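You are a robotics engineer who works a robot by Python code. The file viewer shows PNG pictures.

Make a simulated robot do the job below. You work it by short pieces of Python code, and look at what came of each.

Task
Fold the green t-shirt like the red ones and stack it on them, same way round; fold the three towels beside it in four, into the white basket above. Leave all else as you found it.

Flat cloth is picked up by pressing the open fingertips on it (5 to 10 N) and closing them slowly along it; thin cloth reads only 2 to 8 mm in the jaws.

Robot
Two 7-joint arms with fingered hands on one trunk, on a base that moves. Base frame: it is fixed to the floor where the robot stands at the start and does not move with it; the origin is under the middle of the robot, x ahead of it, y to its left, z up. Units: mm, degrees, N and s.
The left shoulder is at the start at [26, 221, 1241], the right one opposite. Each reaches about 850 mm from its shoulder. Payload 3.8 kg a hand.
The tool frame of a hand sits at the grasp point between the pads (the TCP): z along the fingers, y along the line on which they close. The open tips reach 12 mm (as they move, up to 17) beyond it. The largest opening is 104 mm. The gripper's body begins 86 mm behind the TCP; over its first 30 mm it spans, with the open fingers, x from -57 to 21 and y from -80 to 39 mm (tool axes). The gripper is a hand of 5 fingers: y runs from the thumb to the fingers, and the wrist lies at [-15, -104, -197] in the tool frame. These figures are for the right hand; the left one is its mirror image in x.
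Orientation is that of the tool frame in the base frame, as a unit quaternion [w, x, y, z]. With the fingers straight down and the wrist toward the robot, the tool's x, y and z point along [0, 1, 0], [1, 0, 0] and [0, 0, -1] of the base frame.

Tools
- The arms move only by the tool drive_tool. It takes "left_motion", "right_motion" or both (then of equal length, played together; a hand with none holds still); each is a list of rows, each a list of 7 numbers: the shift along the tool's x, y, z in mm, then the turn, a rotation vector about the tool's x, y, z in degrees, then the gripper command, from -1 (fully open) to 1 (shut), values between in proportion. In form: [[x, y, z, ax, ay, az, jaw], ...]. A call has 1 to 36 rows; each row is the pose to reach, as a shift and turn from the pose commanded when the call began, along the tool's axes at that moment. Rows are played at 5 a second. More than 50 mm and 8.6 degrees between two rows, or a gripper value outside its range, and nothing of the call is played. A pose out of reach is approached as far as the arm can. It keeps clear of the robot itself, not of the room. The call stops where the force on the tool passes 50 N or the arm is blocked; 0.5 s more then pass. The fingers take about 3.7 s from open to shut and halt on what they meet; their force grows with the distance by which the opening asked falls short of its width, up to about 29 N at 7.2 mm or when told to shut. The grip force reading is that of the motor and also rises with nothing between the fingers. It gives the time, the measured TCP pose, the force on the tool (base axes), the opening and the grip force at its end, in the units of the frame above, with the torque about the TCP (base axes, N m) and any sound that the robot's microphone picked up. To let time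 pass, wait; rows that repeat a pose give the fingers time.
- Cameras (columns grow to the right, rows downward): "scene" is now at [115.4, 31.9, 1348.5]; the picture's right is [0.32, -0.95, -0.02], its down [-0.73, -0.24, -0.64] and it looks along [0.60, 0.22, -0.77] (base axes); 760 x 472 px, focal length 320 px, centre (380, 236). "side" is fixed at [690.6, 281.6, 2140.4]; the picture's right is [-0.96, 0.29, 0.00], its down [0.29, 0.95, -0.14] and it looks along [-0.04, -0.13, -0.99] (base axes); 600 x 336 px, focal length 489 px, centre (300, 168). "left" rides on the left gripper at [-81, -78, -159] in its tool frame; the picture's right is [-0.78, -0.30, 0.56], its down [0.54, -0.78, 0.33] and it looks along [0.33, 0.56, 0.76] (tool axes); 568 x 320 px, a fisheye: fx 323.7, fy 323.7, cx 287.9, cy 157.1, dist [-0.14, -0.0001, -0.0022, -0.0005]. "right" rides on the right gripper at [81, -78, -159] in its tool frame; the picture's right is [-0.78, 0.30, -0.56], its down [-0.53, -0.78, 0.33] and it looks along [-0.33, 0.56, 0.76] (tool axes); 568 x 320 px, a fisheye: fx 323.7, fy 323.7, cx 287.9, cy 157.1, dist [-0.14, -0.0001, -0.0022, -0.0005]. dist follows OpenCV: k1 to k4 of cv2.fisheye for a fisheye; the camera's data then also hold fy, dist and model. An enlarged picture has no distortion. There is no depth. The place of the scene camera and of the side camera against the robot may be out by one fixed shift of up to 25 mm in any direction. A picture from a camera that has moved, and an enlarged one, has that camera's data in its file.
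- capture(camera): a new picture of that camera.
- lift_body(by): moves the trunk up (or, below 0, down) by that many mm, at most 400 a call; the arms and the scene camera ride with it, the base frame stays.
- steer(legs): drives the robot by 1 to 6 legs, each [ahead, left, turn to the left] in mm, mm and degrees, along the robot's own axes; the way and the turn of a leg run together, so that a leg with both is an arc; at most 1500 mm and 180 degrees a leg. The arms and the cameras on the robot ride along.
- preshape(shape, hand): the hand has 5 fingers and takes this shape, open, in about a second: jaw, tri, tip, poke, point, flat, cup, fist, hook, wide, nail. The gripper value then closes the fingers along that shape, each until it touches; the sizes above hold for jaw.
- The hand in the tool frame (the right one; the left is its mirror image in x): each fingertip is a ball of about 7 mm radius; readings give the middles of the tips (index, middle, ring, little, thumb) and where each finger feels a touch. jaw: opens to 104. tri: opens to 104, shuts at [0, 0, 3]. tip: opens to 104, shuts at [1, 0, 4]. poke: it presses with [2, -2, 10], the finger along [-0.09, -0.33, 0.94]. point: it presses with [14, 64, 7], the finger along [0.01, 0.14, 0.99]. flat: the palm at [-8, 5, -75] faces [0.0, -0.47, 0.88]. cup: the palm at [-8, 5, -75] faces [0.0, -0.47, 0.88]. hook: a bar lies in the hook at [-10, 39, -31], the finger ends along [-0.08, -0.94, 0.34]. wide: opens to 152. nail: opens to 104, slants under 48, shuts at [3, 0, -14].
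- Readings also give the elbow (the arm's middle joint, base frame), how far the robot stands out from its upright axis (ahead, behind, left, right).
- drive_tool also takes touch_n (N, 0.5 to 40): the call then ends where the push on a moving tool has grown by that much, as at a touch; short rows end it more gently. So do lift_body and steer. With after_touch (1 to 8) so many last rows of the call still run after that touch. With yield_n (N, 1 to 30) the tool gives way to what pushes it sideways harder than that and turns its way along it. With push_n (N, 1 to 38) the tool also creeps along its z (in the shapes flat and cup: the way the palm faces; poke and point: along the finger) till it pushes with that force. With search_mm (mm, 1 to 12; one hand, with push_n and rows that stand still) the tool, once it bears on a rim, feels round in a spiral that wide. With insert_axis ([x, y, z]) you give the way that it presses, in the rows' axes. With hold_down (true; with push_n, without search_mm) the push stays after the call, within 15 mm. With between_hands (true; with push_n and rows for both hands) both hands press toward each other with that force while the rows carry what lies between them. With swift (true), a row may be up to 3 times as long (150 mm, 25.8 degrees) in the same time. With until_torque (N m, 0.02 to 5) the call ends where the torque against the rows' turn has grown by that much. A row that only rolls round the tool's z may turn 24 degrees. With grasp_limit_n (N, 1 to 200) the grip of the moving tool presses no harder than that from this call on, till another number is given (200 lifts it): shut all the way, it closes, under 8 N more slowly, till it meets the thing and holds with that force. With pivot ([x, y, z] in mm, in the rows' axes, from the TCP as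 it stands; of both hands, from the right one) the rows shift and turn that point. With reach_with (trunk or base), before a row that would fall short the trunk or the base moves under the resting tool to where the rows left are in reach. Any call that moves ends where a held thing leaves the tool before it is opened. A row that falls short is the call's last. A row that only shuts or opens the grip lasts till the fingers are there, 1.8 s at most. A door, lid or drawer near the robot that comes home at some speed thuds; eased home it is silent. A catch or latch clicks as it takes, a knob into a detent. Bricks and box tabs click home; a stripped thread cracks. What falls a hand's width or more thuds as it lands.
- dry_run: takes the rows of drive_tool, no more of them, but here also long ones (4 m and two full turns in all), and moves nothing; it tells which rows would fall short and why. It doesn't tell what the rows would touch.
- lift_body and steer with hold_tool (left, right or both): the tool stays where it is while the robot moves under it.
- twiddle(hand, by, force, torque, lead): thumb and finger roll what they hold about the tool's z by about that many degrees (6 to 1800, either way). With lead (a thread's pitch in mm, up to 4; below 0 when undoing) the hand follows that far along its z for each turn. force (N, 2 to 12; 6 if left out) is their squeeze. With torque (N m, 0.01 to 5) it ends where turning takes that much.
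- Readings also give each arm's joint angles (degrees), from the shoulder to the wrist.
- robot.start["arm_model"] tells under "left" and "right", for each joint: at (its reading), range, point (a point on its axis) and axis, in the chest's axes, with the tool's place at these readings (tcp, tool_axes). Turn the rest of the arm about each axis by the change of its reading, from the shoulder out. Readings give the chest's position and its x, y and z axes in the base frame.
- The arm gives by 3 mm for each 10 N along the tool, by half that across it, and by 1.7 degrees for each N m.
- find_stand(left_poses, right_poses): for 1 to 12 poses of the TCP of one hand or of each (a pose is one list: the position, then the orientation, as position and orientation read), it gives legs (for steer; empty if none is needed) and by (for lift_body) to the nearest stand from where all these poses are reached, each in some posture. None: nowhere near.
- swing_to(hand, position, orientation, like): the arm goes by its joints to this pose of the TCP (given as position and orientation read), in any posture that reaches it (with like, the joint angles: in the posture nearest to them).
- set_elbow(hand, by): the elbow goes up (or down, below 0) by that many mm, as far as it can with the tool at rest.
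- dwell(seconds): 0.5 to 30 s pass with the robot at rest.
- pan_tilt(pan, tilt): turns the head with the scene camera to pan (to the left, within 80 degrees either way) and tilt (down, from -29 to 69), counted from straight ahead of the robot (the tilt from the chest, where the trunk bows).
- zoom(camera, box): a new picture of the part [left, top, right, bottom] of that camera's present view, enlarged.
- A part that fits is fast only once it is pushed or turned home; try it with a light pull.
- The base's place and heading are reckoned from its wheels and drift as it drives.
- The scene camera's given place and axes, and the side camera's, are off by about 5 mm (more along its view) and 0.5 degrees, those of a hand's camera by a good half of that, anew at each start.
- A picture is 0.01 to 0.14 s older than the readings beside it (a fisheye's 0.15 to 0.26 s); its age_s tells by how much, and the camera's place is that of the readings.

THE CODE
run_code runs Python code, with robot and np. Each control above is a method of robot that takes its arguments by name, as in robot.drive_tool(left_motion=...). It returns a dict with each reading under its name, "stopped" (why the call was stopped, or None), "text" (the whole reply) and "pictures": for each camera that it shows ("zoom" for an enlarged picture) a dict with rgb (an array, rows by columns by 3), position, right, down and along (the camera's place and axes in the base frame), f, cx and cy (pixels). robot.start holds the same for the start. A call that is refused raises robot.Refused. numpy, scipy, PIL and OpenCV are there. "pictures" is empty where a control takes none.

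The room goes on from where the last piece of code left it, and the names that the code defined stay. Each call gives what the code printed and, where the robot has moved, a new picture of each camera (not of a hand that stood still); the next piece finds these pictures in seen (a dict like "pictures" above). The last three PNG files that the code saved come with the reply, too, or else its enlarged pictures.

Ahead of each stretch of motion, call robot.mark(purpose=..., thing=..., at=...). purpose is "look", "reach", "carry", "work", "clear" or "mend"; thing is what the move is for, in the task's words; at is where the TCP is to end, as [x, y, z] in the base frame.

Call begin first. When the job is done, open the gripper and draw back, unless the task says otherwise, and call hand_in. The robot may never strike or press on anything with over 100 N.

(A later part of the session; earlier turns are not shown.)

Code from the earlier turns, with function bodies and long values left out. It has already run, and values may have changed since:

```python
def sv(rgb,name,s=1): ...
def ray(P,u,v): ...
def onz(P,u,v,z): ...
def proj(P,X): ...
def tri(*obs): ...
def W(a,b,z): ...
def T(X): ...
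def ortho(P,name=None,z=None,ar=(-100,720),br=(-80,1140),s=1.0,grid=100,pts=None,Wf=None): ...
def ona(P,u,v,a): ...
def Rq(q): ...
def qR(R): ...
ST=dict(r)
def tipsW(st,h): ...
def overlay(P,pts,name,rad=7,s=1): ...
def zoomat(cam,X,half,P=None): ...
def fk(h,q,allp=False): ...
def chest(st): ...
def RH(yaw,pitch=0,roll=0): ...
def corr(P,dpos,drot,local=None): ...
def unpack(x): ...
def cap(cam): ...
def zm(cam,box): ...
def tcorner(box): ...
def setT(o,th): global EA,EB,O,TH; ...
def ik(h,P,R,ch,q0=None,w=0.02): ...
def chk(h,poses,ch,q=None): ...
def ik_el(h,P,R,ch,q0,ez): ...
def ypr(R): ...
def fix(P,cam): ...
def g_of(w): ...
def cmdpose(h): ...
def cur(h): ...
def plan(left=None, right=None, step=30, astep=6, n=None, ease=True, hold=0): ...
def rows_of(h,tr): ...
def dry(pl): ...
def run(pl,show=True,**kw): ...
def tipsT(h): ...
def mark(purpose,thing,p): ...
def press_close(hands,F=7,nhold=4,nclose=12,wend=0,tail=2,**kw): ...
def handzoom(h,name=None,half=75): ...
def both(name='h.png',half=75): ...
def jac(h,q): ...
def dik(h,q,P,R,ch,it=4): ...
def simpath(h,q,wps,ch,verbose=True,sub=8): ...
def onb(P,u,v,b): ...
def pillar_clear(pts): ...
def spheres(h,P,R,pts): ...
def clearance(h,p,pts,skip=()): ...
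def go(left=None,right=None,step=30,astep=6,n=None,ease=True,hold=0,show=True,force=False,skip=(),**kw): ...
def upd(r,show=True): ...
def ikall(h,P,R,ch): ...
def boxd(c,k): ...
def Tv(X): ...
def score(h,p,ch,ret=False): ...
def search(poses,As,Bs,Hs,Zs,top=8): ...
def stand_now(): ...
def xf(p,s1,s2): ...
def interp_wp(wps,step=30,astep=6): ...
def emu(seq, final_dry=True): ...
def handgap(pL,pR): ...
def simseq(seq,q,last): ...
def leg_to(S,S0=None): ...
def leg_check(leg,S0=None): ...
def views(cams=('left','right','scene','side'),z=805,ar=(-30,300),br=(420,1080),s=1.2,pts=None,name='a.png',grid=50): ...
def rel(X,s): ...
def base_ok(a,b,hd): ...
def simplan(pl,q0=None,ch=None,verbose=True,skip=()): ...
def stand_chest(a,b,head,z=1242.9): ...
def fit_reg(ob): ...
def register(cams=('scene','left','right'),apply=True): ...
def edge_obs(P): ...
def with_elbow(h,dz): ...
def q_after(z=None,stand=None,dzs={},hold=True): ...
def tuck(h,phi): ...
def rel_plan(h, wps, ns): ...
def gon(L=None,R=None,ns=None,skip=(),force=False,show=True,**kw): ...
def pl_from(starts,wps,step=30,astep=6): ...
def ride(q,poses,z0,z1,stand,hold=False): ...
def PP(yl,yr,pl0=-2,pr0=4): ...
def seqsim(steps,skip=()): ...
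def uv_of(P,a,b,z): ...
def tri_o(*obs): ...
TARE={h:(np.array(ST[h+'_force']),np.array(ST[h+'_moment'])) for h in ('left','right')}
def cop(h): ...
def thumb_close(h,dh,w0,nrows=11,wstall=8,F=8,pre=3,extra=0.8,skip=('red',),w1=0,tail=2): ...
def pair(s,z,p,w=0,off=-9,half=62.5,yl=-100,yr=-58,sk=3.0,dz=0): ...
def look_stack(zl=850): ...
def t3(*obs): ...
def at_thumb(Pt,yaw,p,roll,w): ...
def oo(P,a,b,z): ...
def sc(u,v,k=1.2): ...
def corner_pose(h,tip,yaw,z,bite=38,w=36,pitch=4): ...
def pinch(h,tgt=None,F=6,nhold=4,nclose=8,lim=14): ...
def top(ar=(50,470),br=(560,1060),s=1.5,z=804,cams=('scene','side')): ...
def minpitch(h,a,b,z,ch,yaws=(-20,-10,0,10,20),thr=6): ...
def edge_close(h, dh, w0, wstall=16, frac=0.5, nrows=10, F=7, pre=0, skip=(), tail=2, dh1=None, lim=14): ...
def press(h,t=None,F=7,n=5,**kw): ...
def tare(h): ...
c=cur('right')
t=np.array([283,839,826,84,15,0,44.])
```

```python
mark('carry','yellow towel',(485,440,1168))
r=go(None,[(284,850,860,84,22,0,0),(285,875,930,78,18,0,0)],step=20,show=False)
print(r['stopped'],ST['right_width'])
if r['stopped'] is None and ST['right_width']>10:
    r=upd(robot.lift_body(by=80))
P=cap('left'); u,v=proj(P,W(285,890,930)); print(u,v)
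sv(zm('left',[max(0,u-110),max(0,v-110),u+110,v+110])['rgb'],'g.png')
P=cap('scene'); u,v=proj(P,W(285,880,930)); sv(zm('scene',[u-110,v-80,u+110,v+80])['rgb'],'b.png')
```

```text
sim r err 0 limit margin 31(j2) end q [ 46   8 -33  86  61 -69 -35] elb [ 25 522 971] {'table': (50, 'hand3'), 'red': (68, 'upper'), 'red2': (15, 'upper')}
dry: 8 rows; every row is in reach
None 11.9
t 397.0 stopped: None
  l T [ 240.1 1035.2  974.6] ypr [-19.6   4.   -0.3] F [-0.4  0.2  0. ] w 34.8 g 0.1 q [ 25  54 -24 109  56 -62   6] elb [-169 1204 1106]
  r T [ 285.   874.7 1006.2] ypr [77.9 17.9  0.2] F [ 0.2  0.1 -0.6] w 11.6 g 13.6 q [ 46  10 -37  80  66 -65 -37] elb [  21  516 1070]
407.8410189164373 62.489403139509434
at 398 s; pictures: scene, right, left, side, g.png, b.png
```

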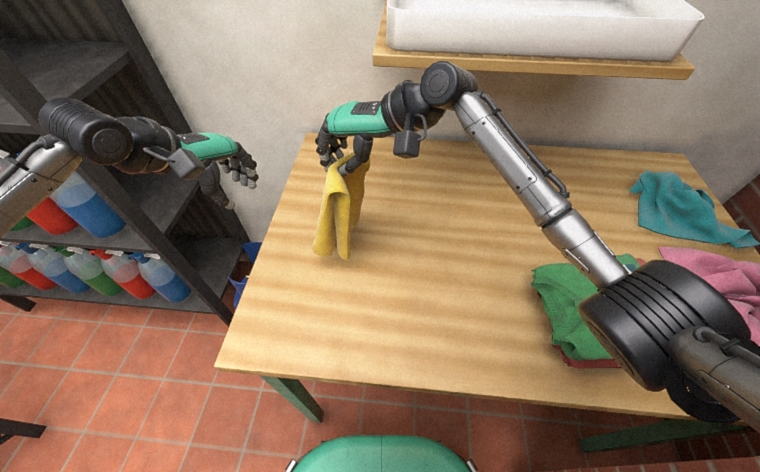

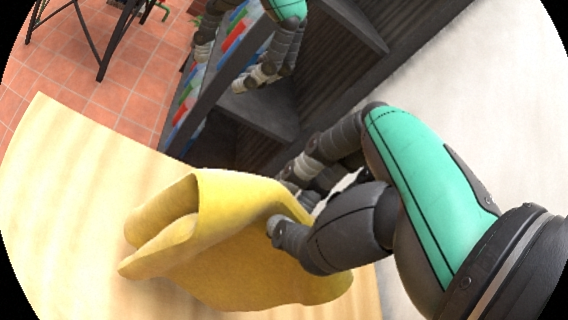

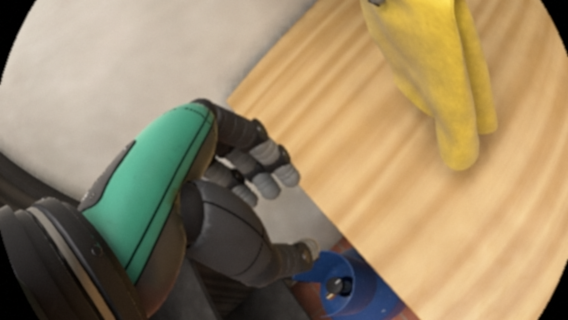

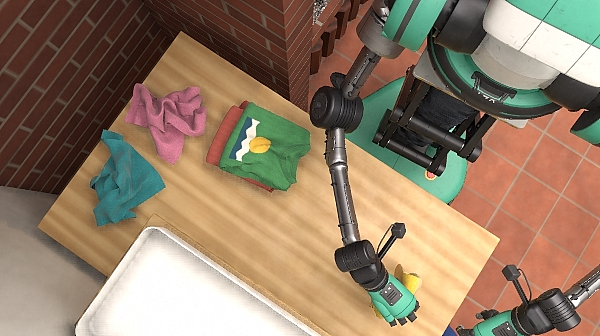

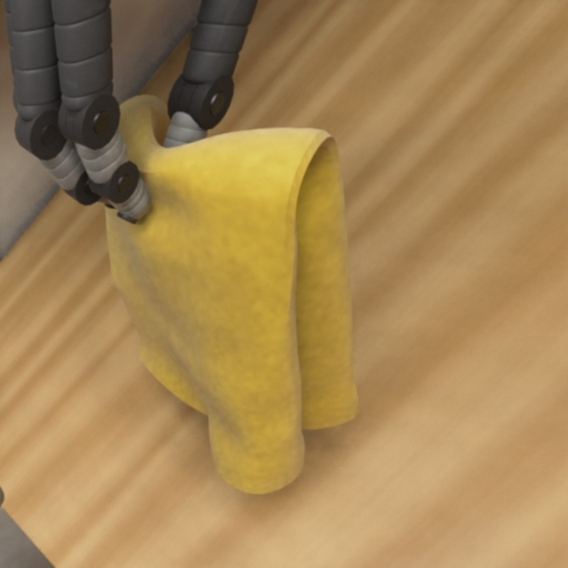

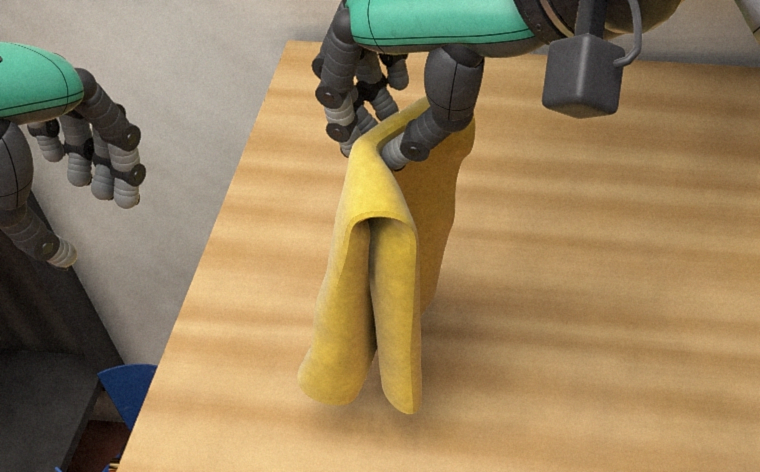

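```python
sv(zm('right',[100,130,380,320])['rgb'],'h.png')
sv(zm('side',[360,250,450,336])['rgb'],'b.png')
sv(zm('left',[340,0,520,180])['rgb'],'g.png')
print(tipsT('right'), ST['right_fingertips'])
```

```text
[[ 282.4  889.7 1007. ]
 [ 298.9  886.3 1006.4]
 [ 314.4  876.8 1009.3]
 [ 326.6  870.3 1020.4]
 [ 281.7  867.3 1002.3]] [[5.7, 13.7, 3.6], [-11.2, 13.7, 4.2], [-28.3, 8.8, -0.6], [-41.6, 8.6, -12.3], [1.6, -8.7, 1.3]]
at 401 s; pictures: h.png, b.png, g.png
```

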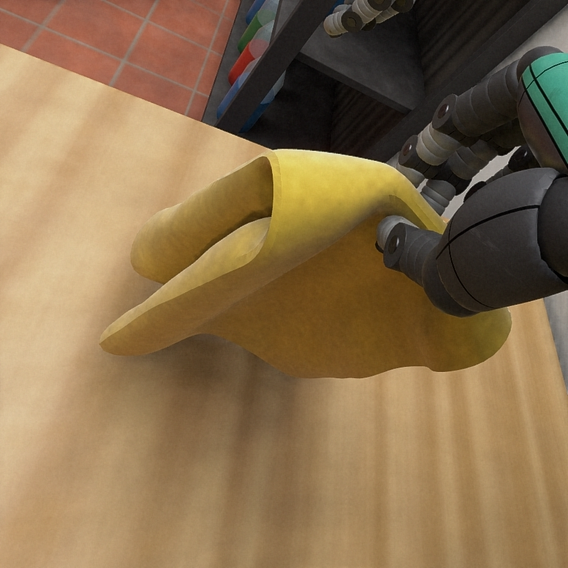

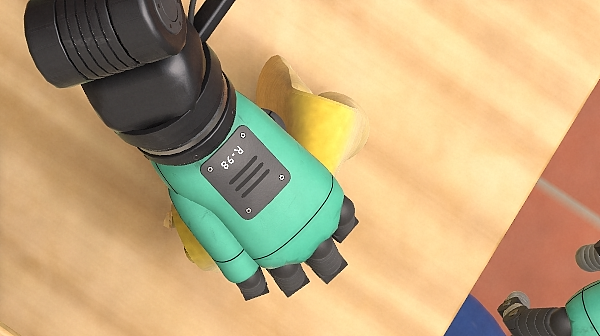

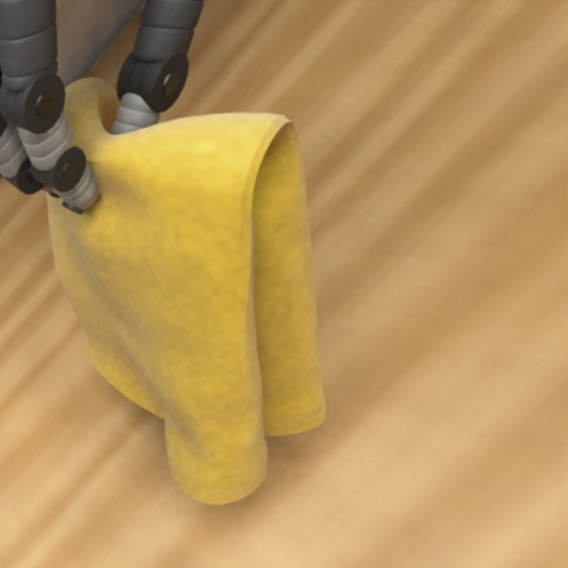

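```python
mark('carry','yellow towel',(485,440,1168))
upd(robot.pan_tilt(pan=-12,tilt=33),False)
r=go(None,[(290,830,1150,48,25,0,0),(290,700,1290,22,38,0,0),(315,565,1388,8,48,0,0),(450,462,1402,0,52,0,0),(570,440,1385,0,52,0,0)],step=36)
sv(zm('side',[60,180,300,336])['rgb'],'b.png')
P=cap('scene'); u,v=proj(P,W(580,440,1260)); print(u,v); sv(zm('scene',[u-110,max(0,v-75),u+110,v+75])['rgb'],'a.png')
```

```text
sim r err 0 limit margin 17(j4) end q [ 81  24 -13  52  24 -40  -1] elb [  79  441 1238] {'pillar': (46, 'upper')}
dry: 25 rows; every row is in reach
t 407.4 stopped: None
  l T [ 240.4 1035.2  975.2] ypr [-19.6   4.1  -0.2] F [-0.8  0.1 -0.2] w 34.8 g 0.0 q [ 26  54 -24 109  56 -62   6] elb [-169 1204 1105]
  r T [ 569.6  441.4 1386.5] ypr [ 0.1 51.5 -0.1] F [ 0.2 -0.1 -1. ] w 8.9 g 14.3 q [ 82  24 -14  52  24 -41  -1] elb [  80  440 1240]
484.7478338194603 87.20862336169014
at 408 s; pictures: scene, right, side, b.png, a.png
```

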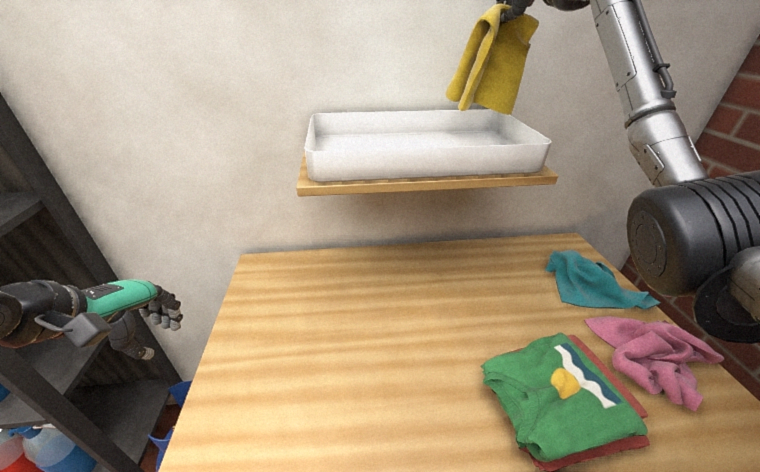

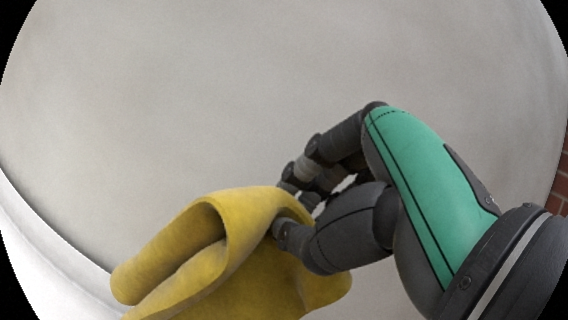

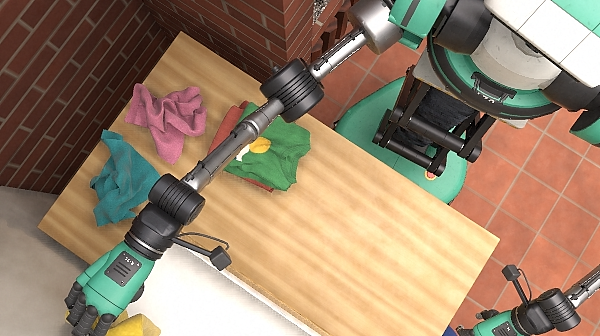

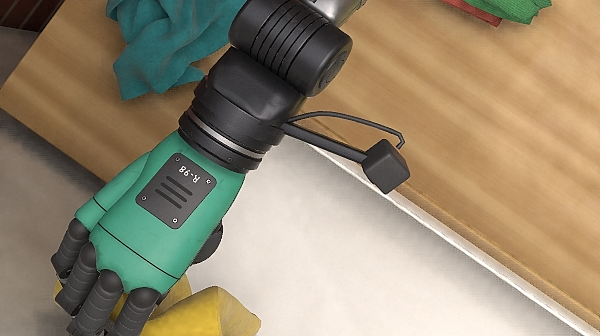

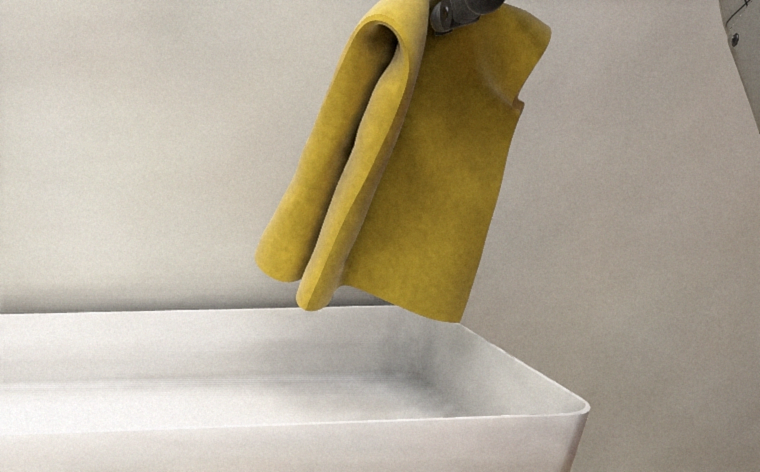

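```python
Pc=cap('scene'); u,v=proj(Pc,W(580,440,1260)); Pz=zm('scene',[u-110,max(0,v-75),u+110,v+75]); Pr=cap('right')
print(t3((Pz,268,272),(Pr,118,292)), t3((Pz,375,25),(Pr,213,200)))
def on_z(P,u,v,z): return np.round(T(onz(P,u,v,z)),0)
for nm,(u,v) in dict(nl=(305,151),fl=(313,113),fr=(503,110),nr=(551,142)).items(): print(nm,on_z(Pc,u,v,1193))
print(ST['right_fingertips'])
sv(zm('scene',[290,80,570,210])['rgb'],'a.png')
```

```text
(array([ 610. ,  503. , 1232.5]), array([0., 0.])) (array([ 537.3,  487.2, 1378. ]), array([4.1, 4.1]))
nl [ 431.  803. 1193.]
fl [ 675.  803. 1193.]
fr [ 660.  349. 1193.]
nr [ 432.  358. 1193.]
[[5.7, 13.7, 3.6], [-11.7, 13.0, 3.6], [-26.9, 7.7, 0.5], [-42.6, 8.6, -12.1], [-1.8, -7.9, 1.0]]
at 410 s; pictures: a.png
```

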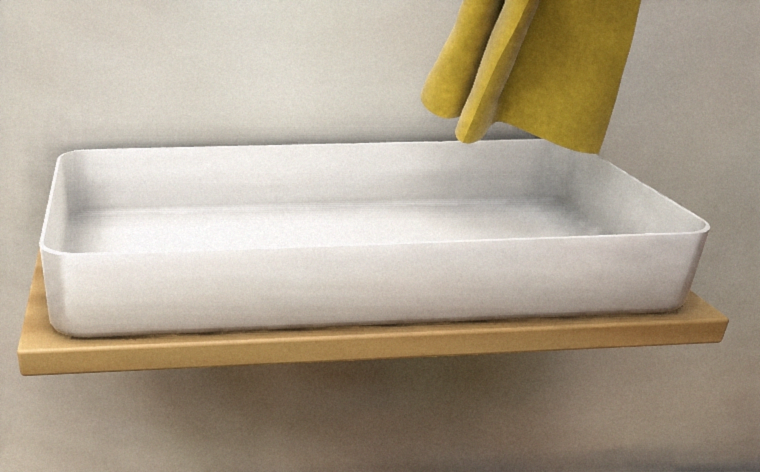

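```python
r=go(None,[(598,438,1345,0,55,0,0),(600,437,1300,0,53,0,0),(570,436,1268,0,42,0,0),(528,436,1222,0,27,0,0),(497,436,1188,0,14,0,0)],step=20)
sv(zm('side',[60,180,300,336])['rgb'],'b.png')
P=cap('scene'); u,v=proj(P,W(550,440,1190)); sv(zm('scene',[u-90,max(0,v-60),u+90,v+60])['rgb'],'a.png')
```

```text
sim r err 0 limit margin 41(j6) end q [ 70  28 -15  60  28 -74   3] elb [  63  420 1188] {'basket': (27, 'hand3'), 'bskR': (46, 'hand0')}
dry: 14 rows; every row is in reach
t 412.9 stopped: None
  l T [ 240.2 1035.   975.3] ypr [-19.6   4.1  -0.2] F [-0.8  0.1 -0.4] w 34.8 g 0.0 q [ 26  54 -24 109  56 -62   6] elb [-169 1204 1105]
  r T [ 498.9  435.2 1188.1] ypr [-0.2 14.3  0. ] F [ 0.5 -0.2 -0.3] w 7.0 g 13.9 q [ 70  28 -15  60  27 -73   2] elb [  64  421 1188]
at 413 s; pictures: scene, right, side, b.png, a.png
```

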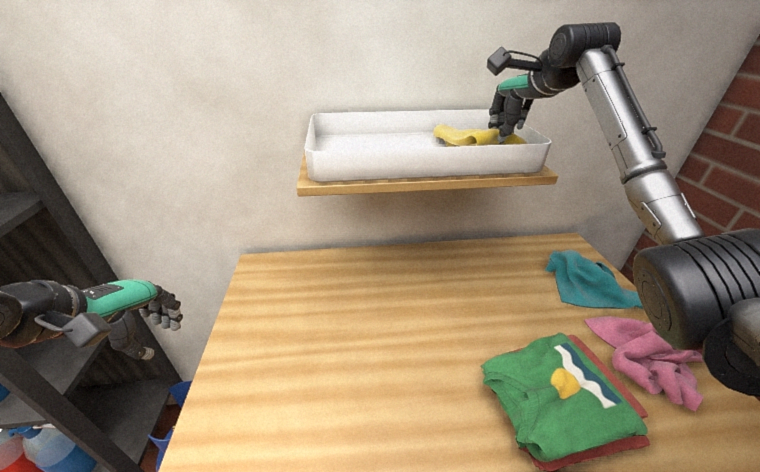

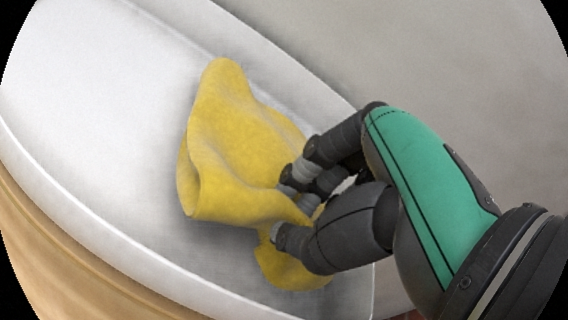

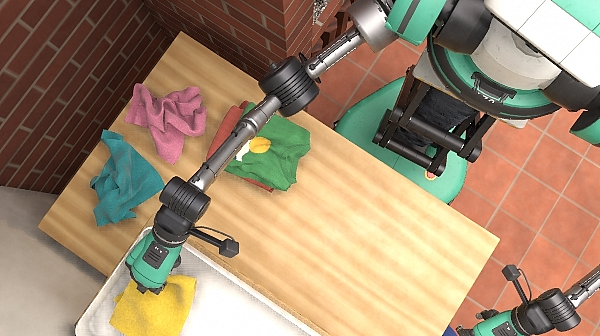

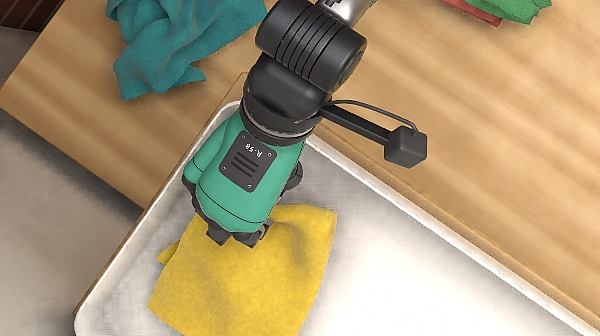

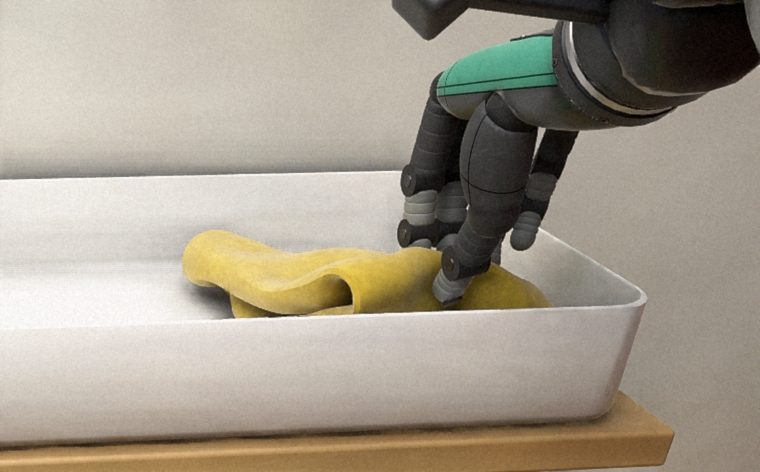

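```python
sv(zm('right',[150,110,360,320])['rgb'],'h.png')
Pz=zm('side',[85,245,225,336]); sv(ortho(Pz,None,z=1155,ar=(420,690),br=(330,580),s=2.5,grid=50),'b.png')
P=cap('scene'); sv(zm('scene',[425,110,535,160])['rgb'],'a.png')
```

```text
at 413 s; pictures: h.png, b.png, a.png
```

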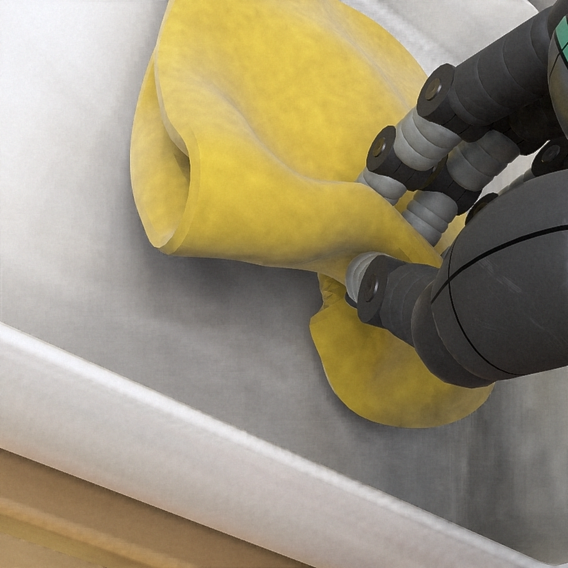

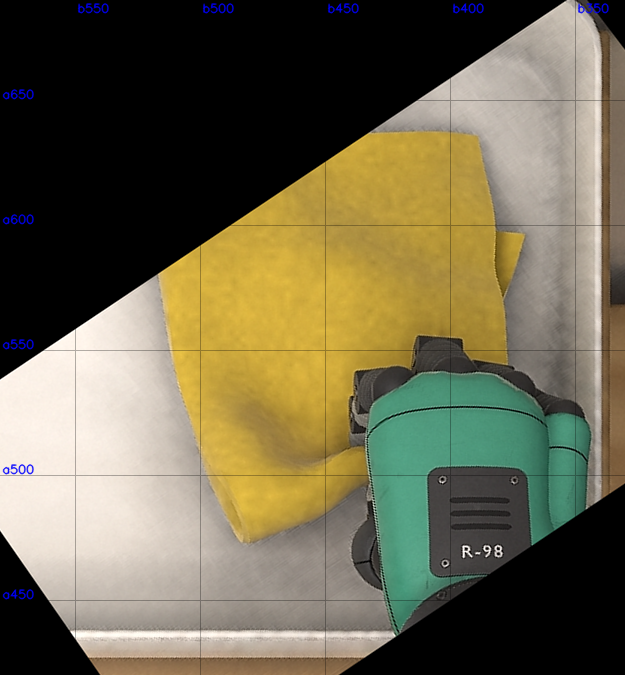

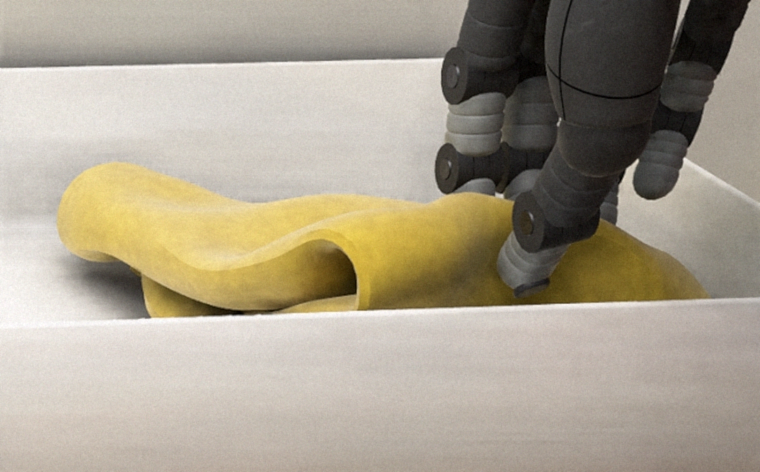

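```python
print(ST['right_fingertips'])
s0=np.array(stand_now()); cz=ST['chest position'][2]
for hd in (20,25,31,38):
    S=(s0[0],s0[1],hd); ch=stand_chest(*S,z=cz)
    print(hd,round(base_ok(*S)),[[ (int(score('right',(a,b,z,0,p,0),ch))) for a,z,p in ((330,1390,48),(600,1385,45),(642,1320,45),(642,1295,45),(580,1255,30),(480,1168,8))] for b in (435,580,725)])
def hold_turn_sim(h,S1):
    q=np.array(ST[h+'_joint angles'],float); p=cur(h); best={}
    for t in np.linspace(0,1,10):
        c=stand_chest(*(s0+(np.array(S1)-s0)*t),z=cz); q,e,pts=dik(h,q,W(*p[:3]),RH(*p[3:6]),c)
        for k,v in clearance(h,p,pts).items():
            if v[0]<best.get(k,(1e9,))[0]: best[k]=(int(v[0]),v[1])
    print(np.round(q),round(e),T(pts[3]),{k:v for k,v in best.items() if v[0]<80}); return q
hold_turn_sim('right',(s0[0],s0[1],28))
leg_check([0,0,22])
```

```text
[[7.0, 10.8, 4.3], [-10.9, 10.9, 3.3], [-27.1, 5.3, 0.9], [-41.4, 7.4, -11.6], [-2.1, -9.7, 1.5]]
20 114 [[19, 28, 19, 21, 34, 28], [14, 33, 25, 26, 38, 32], [23, 24, 13, 16, 30, 37]]
25 128 [[17, 33, 25, 27, 38, 28], [11, 37, 31, 32, 41, 32], [19, 31, 23, 25, 36, 37]]
31 132 [[15, 37, 31, 32, 41, 28], [8, 42, 37, 35, 41, 32], [15, 37, 31, 33, 41, 37]]
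38 128 [[14, 41, 35, 35, 41, 27], [5, 47, 42, 35, 41, 34], [10, 43, 38, 35, 41, 37]]
[ 37.  56.  15.  84.  36. -82.   8.] 0 [  92.9  396.4 1147.8] {'basket': (27, 'hand3'), 'bskR': (45, 'hand0')}
leg [ 0  0 22] ends [-245.9  745.1   27.8] base gap 79 {'pillar': (88, 'right', 'upper'), 'shelf': (83, 'right', 'hand0'), 'basket': (27, 'right', 'hand3'), 'wall': (66, 'right', 'hand0'), 'bskR': (53, 'right', 'hand0'), 'bskL': (60, 'right', 'hand0'), 'bskF': (65, 'right', 'hand0')}
at 413 s; pictures: none, as the robot has not moved
```

```python
mark('mend','yellow towel',(640,437,1315))
r=upd(robot.steer(legs=[[0,0,20]],hold_tool='right'))
print(stand_now())
if r['stopped'] is None:
    r=go(None,[(530,436,1235,0,26,0,0),(570,436,1292,0,38,0,0),(600,436,1322,0,43,0,0),(640,436,1320,0,45,0,0)],step=20)
sv(zm('side',[60,200,260,336])['rgb'],'b.png')
P=cap('scene'); u,v=proj(P,W(600,440,1240)); sv(zm('scene',[u-100,max(0,v-62),u+100,v+62])['rgb'],'a.png')
```

```text
t 416.3 stopped: None
  l T [ 107.2 1186.6  975.3] ypr [ 0.8  4.  -0.3] F [-0.7  0.3 -0.1] w 34.8 g 0.0 q [ 26  54 -24 109  56 -62   6] elb [-336 1201 1106]
  r T [ 501.5  443.  1188.4] ypr [ 0.6 14.2  0.1] F [ 0.3  0.  -0.3] w 7.0 g 14.1 q [ 42  54  10  83  35 -81   8] elb [  94  399 1150]
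(np.float64(-241.53794725693444), np.float64(746.2222902289722), np.float64(25.764754782547975))
sim r err 0 limit margin 35(j6) end q [ 72  46  -2  52  28 -44  -6] elb [ 146  456 1217] {'basket': (33, 'hand3'), 'wall': (28, 'hand0'), 'bskR': (56, 'hand0')}
dry: 12 rows; every row is in reach
t 419.2 stopped: None
  l T [ 107.5 1186.5  975.2] ypr [ 0.8  4.  -0.3] F [-0.5  0.2 -0.2] w 34.8 g 0.0 q [ 26  54 -24 109  56 -62   6] elb [-336 1201 1106]
  r T [ 640.1  436.  1319.6] ypr [-0.1 44.9  0.1] F [-0.3 -0.  -0.5] w 5.7 g 14.5 q [ 72  46  -2  52  28 -44  -6] elb [ 146  456 1217]
at 420 s; pictures: scene, right, left, side, b.png, a.png
```

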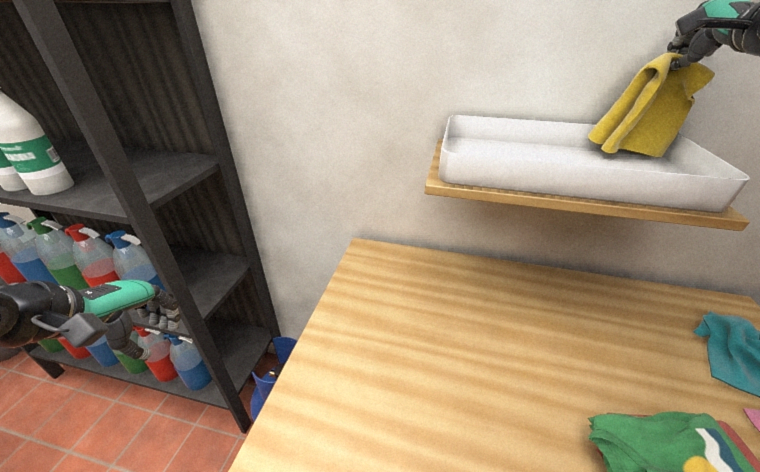

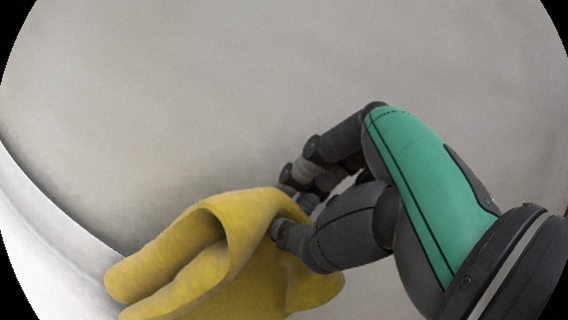

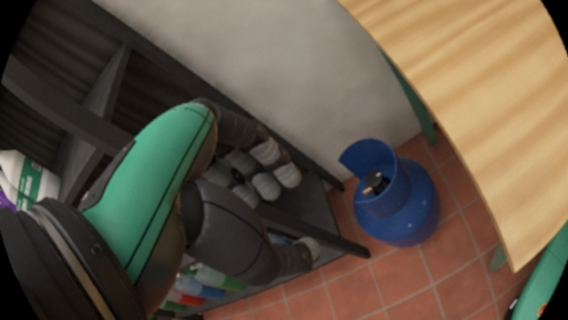

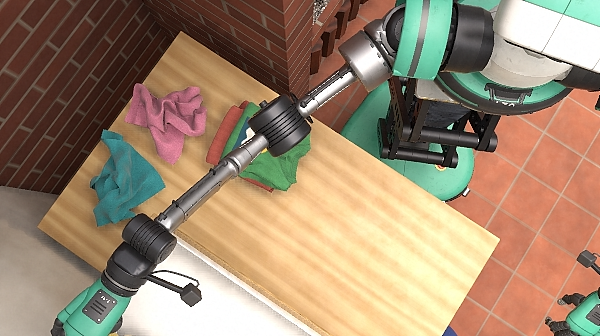

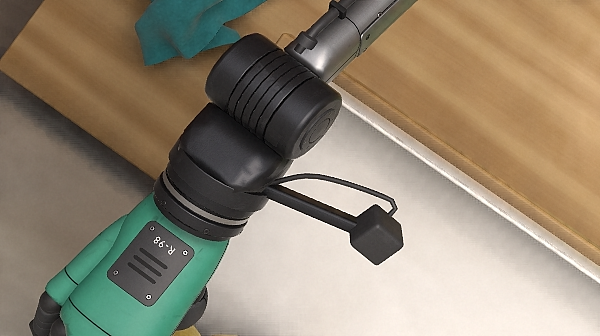

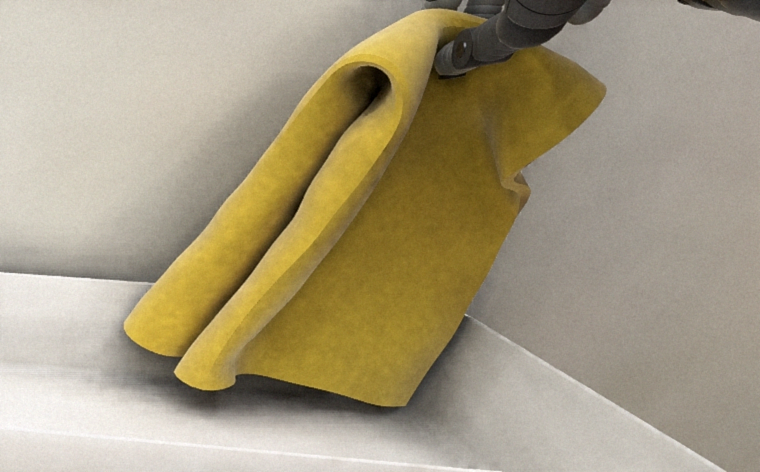

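```python
mark('carry','yellow towel',(482,436,1172))
r=go(None,[(634,436,1298,0,44,0,0),(592,436,1264,0,36,0,0),(540,436,1228,0,25,0,0),(497,436,1200,0,14,0,0),(484,436,1174,0,8,0,0)],step=20)
def bview():
    Pz=zm('side',[70,225,270,336]); sv(ortho(Pz,None,z=1155,ar=(420,690),br=(330,700),s=2.2,grid=50),'b.png')
    P=cap('scene'); u,v=proj(P,W(550,470,1170)); sv(zm('scene',[u-85,max(0,v-52),u+85,v+52])['rgb'],'a.png')
bview(); sv(zm('right',[140,50,390,320])['rgb'],'h.png')
```

```text
sim r err 0 limit margin 28(j6) end q [ 42  55   9  82  37 -87   8] elb [  93  393 1154] {'shelf': (67, 'hand0'), 'basket': (20, 'hand3'), 'wall': (29, 'hand0'), 'bskR': (36, 'hand0')}
dry: 13 rows; every row is in reach
t 423.5 stopped: None
  l T [ 107.4 1186.5  975.3] ypr [ 0.8  4.  -0.3] F [-0.7  0.1 -0.4] w 34.8 g 0.2 q [ 26  54 -24 109  56 -62   6] elb [-336 1201 1106]
  r T [ 483.6  434.8 1173.7] ypr [-0.1  8.  -0.2] F [-0.1 -0.2  0. ] w 5.4 g 14.0 q [ 41  55   9  82  37 -87   8] elb [  93  394 1153]
at 423 s; pictures: scene, right, side, b.png, a.png, h.png
```

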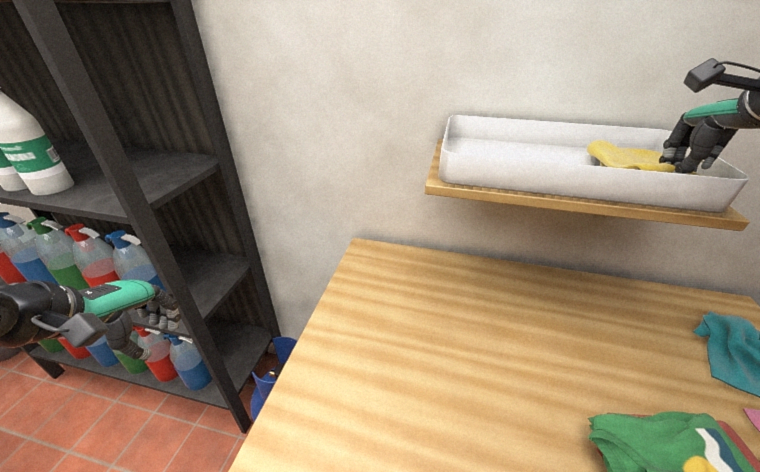

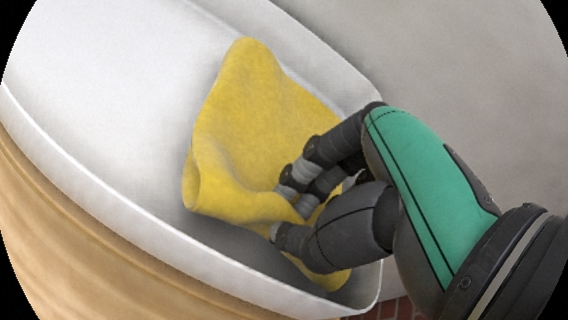

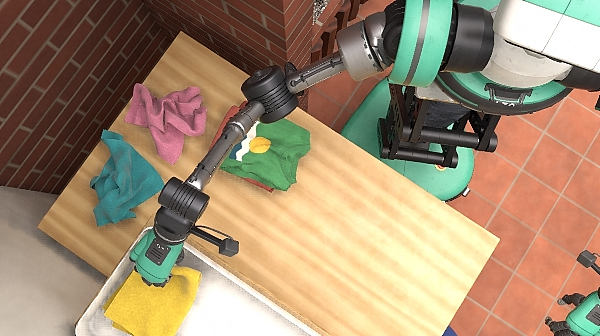

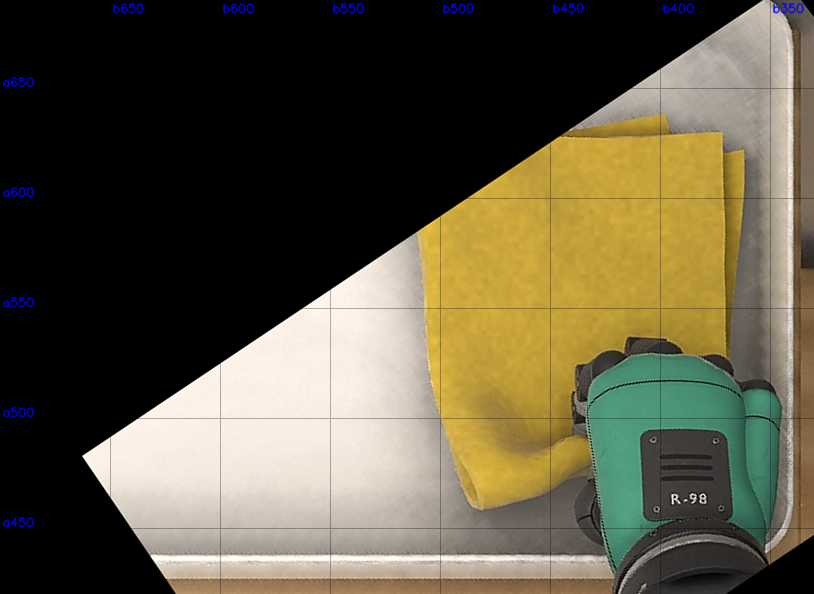

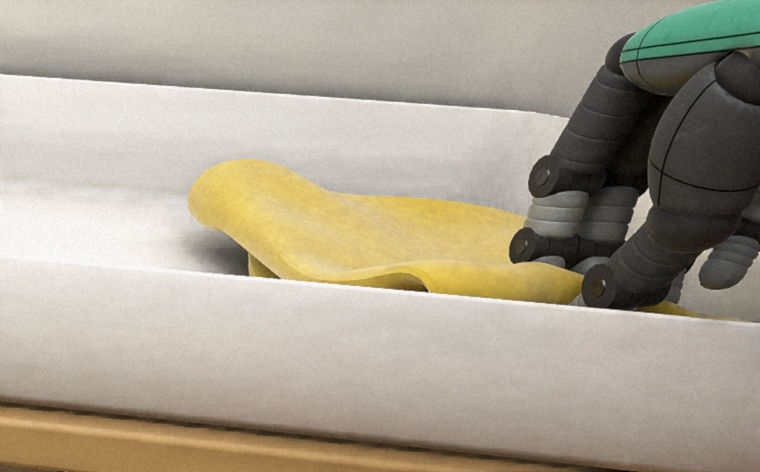

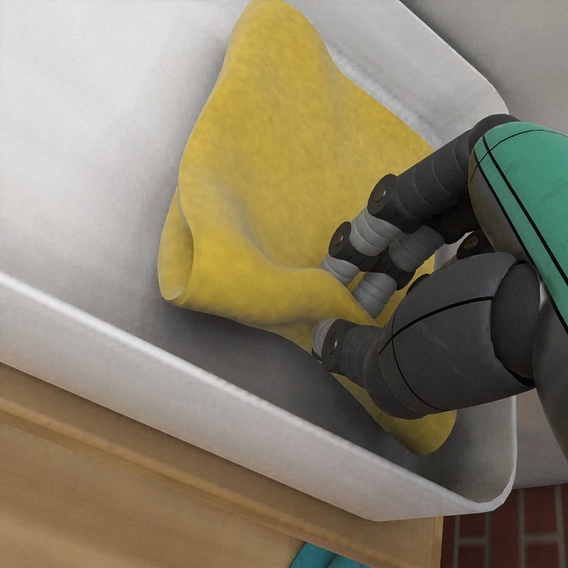

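```python
mark('clear','yellow towel',(470,440,1260))
r=gon(None,[(483,436,1168,0,8,0,0),(484,436,1170,0,8,0,24),(484,436,1215,0,10,0,28),(470,436,1262,0,16,0,34)],[1,4,3,3])
bview(); sv(zm('right',[120,80,400,320])['rgb'],'h.png')
```

```text
sim r err 0 limit margin 25(j6) end q [ 48  58  10  88  37 -90   9] elb [  99  389 1176] {'shelf': (61, 'hand0'), 'basket': (15, 'hand3'), 'bskR': (33, 'hand0')}
dry: 11 rows; every row is in reach
t 426.5 stopped: None
  l T [ 107.2 1186.6  975.3] ypr [ 0.8  4.  -0.3] F [-0.7  0.2 -0.5] w 34.8 g 0.0 q [ 26  54 -24 109  56 -62   6] elb [-336 1201 1106]
  r T [ 469.9  436.1 1263. ] ypr [ 0.2 16.   0. ] F [-0.6 -0.4 -0.1] w 35.1 g 0.0 q [ 48  58  10  88  37 -90   8] elb [ 100  389 1177]
at 426 s; pictures: scene, right, side, b.png, a.png, h.png
```

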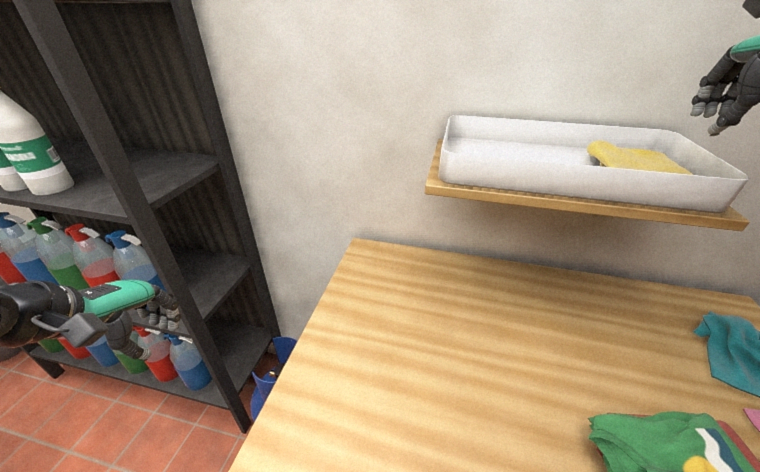

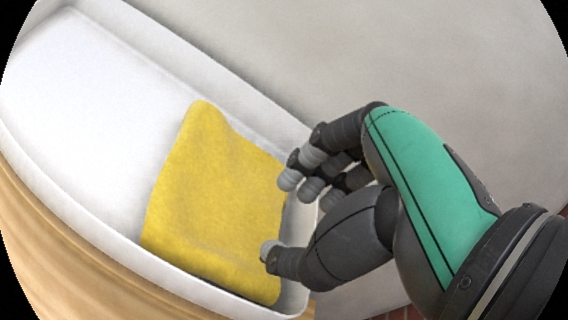

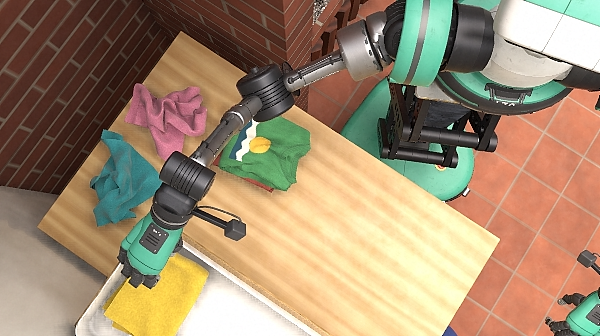

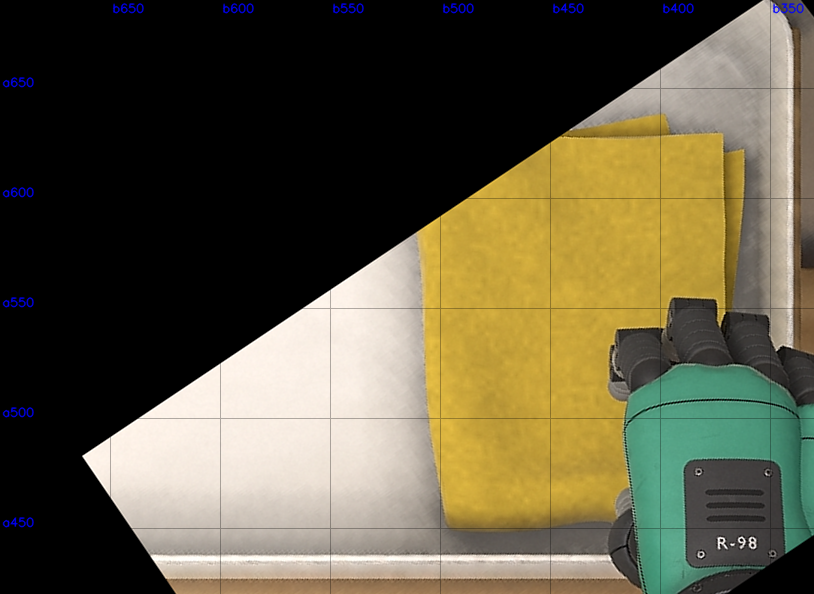

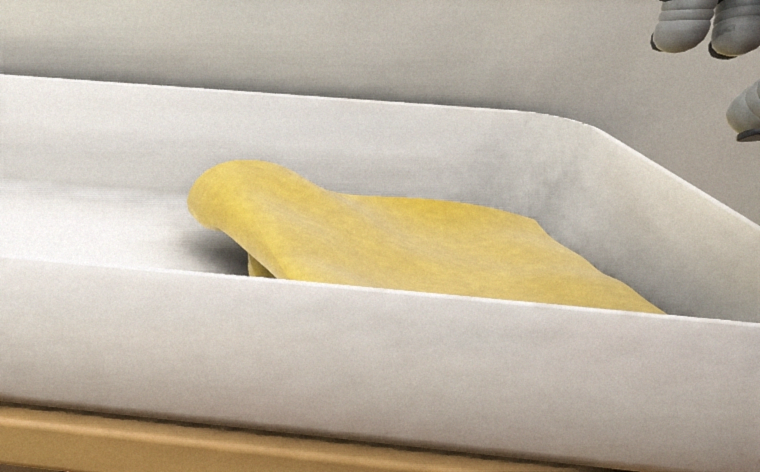

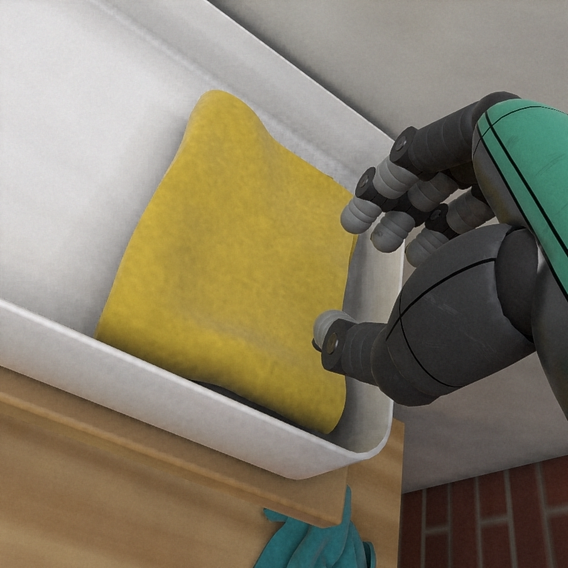

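```python
P=cap('scene'); u,v=proj(P,W(550,470,1170)); Pz=zm('scene',[u-85,max(0,v-52),u+85,v+52]); Pr=zm('right',[120,80,400,320])
print(t3((Pz,240,161),(Pr,222,91)), t3((Pz,190,200),(Pr,198,100)), t3((Pz,535,219),(Pr,355,195)), t3((Pz,328,191),(Pr,272,140)))
sv(zm('right',[165,80,255,170])['rgb'],'h.png')
```

```text
(array([ 621.1,  508.3, 1177.2]), array([3.5, 3.5])) (array([ 627.4,  518.8, 1154.6]), array([2.1, 2.1])) (array([ 634.7,  377.1, 1156.5]), array([3.8, 3.8])) (array([ 629. ,  461.9, 1162.3]), array([0.3, 0.3]))
at 426 s; pictures: h.png
```

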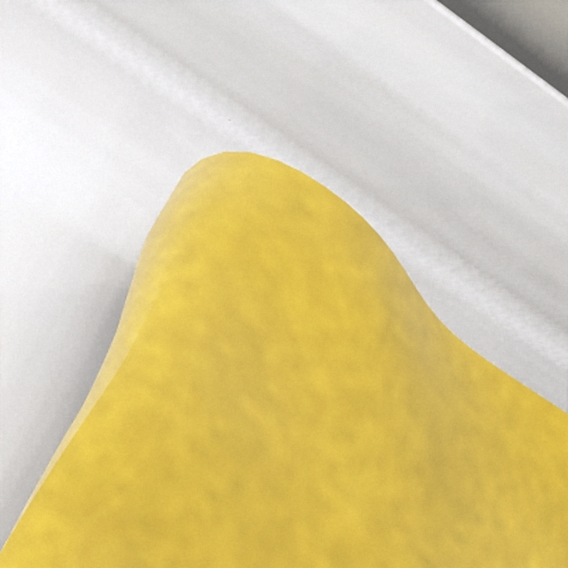

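```python
x=register(cams=('scene',),apply=False)
Pz=zm('side',[80,75,240,235]); sv(ortho(Pz,None,z=808,ar=(80,620),br=(-60,330),s=2.0,grid=50),'b.png')
sv(zm('side',[80,122,175,235])['rgb'],'a.png')
sv(zm('scene',[670,290,760,400])['rgb'],'c.png')
```

```text
scene n [0, 34, 1, 0] da,db,dth [-3.86, 3.31, 0.37] res 0.4
all [-3.86, 3.31, 0.37] 0.4250678155315235
at 426 s; pictures: b.png, a.png, c.png
```

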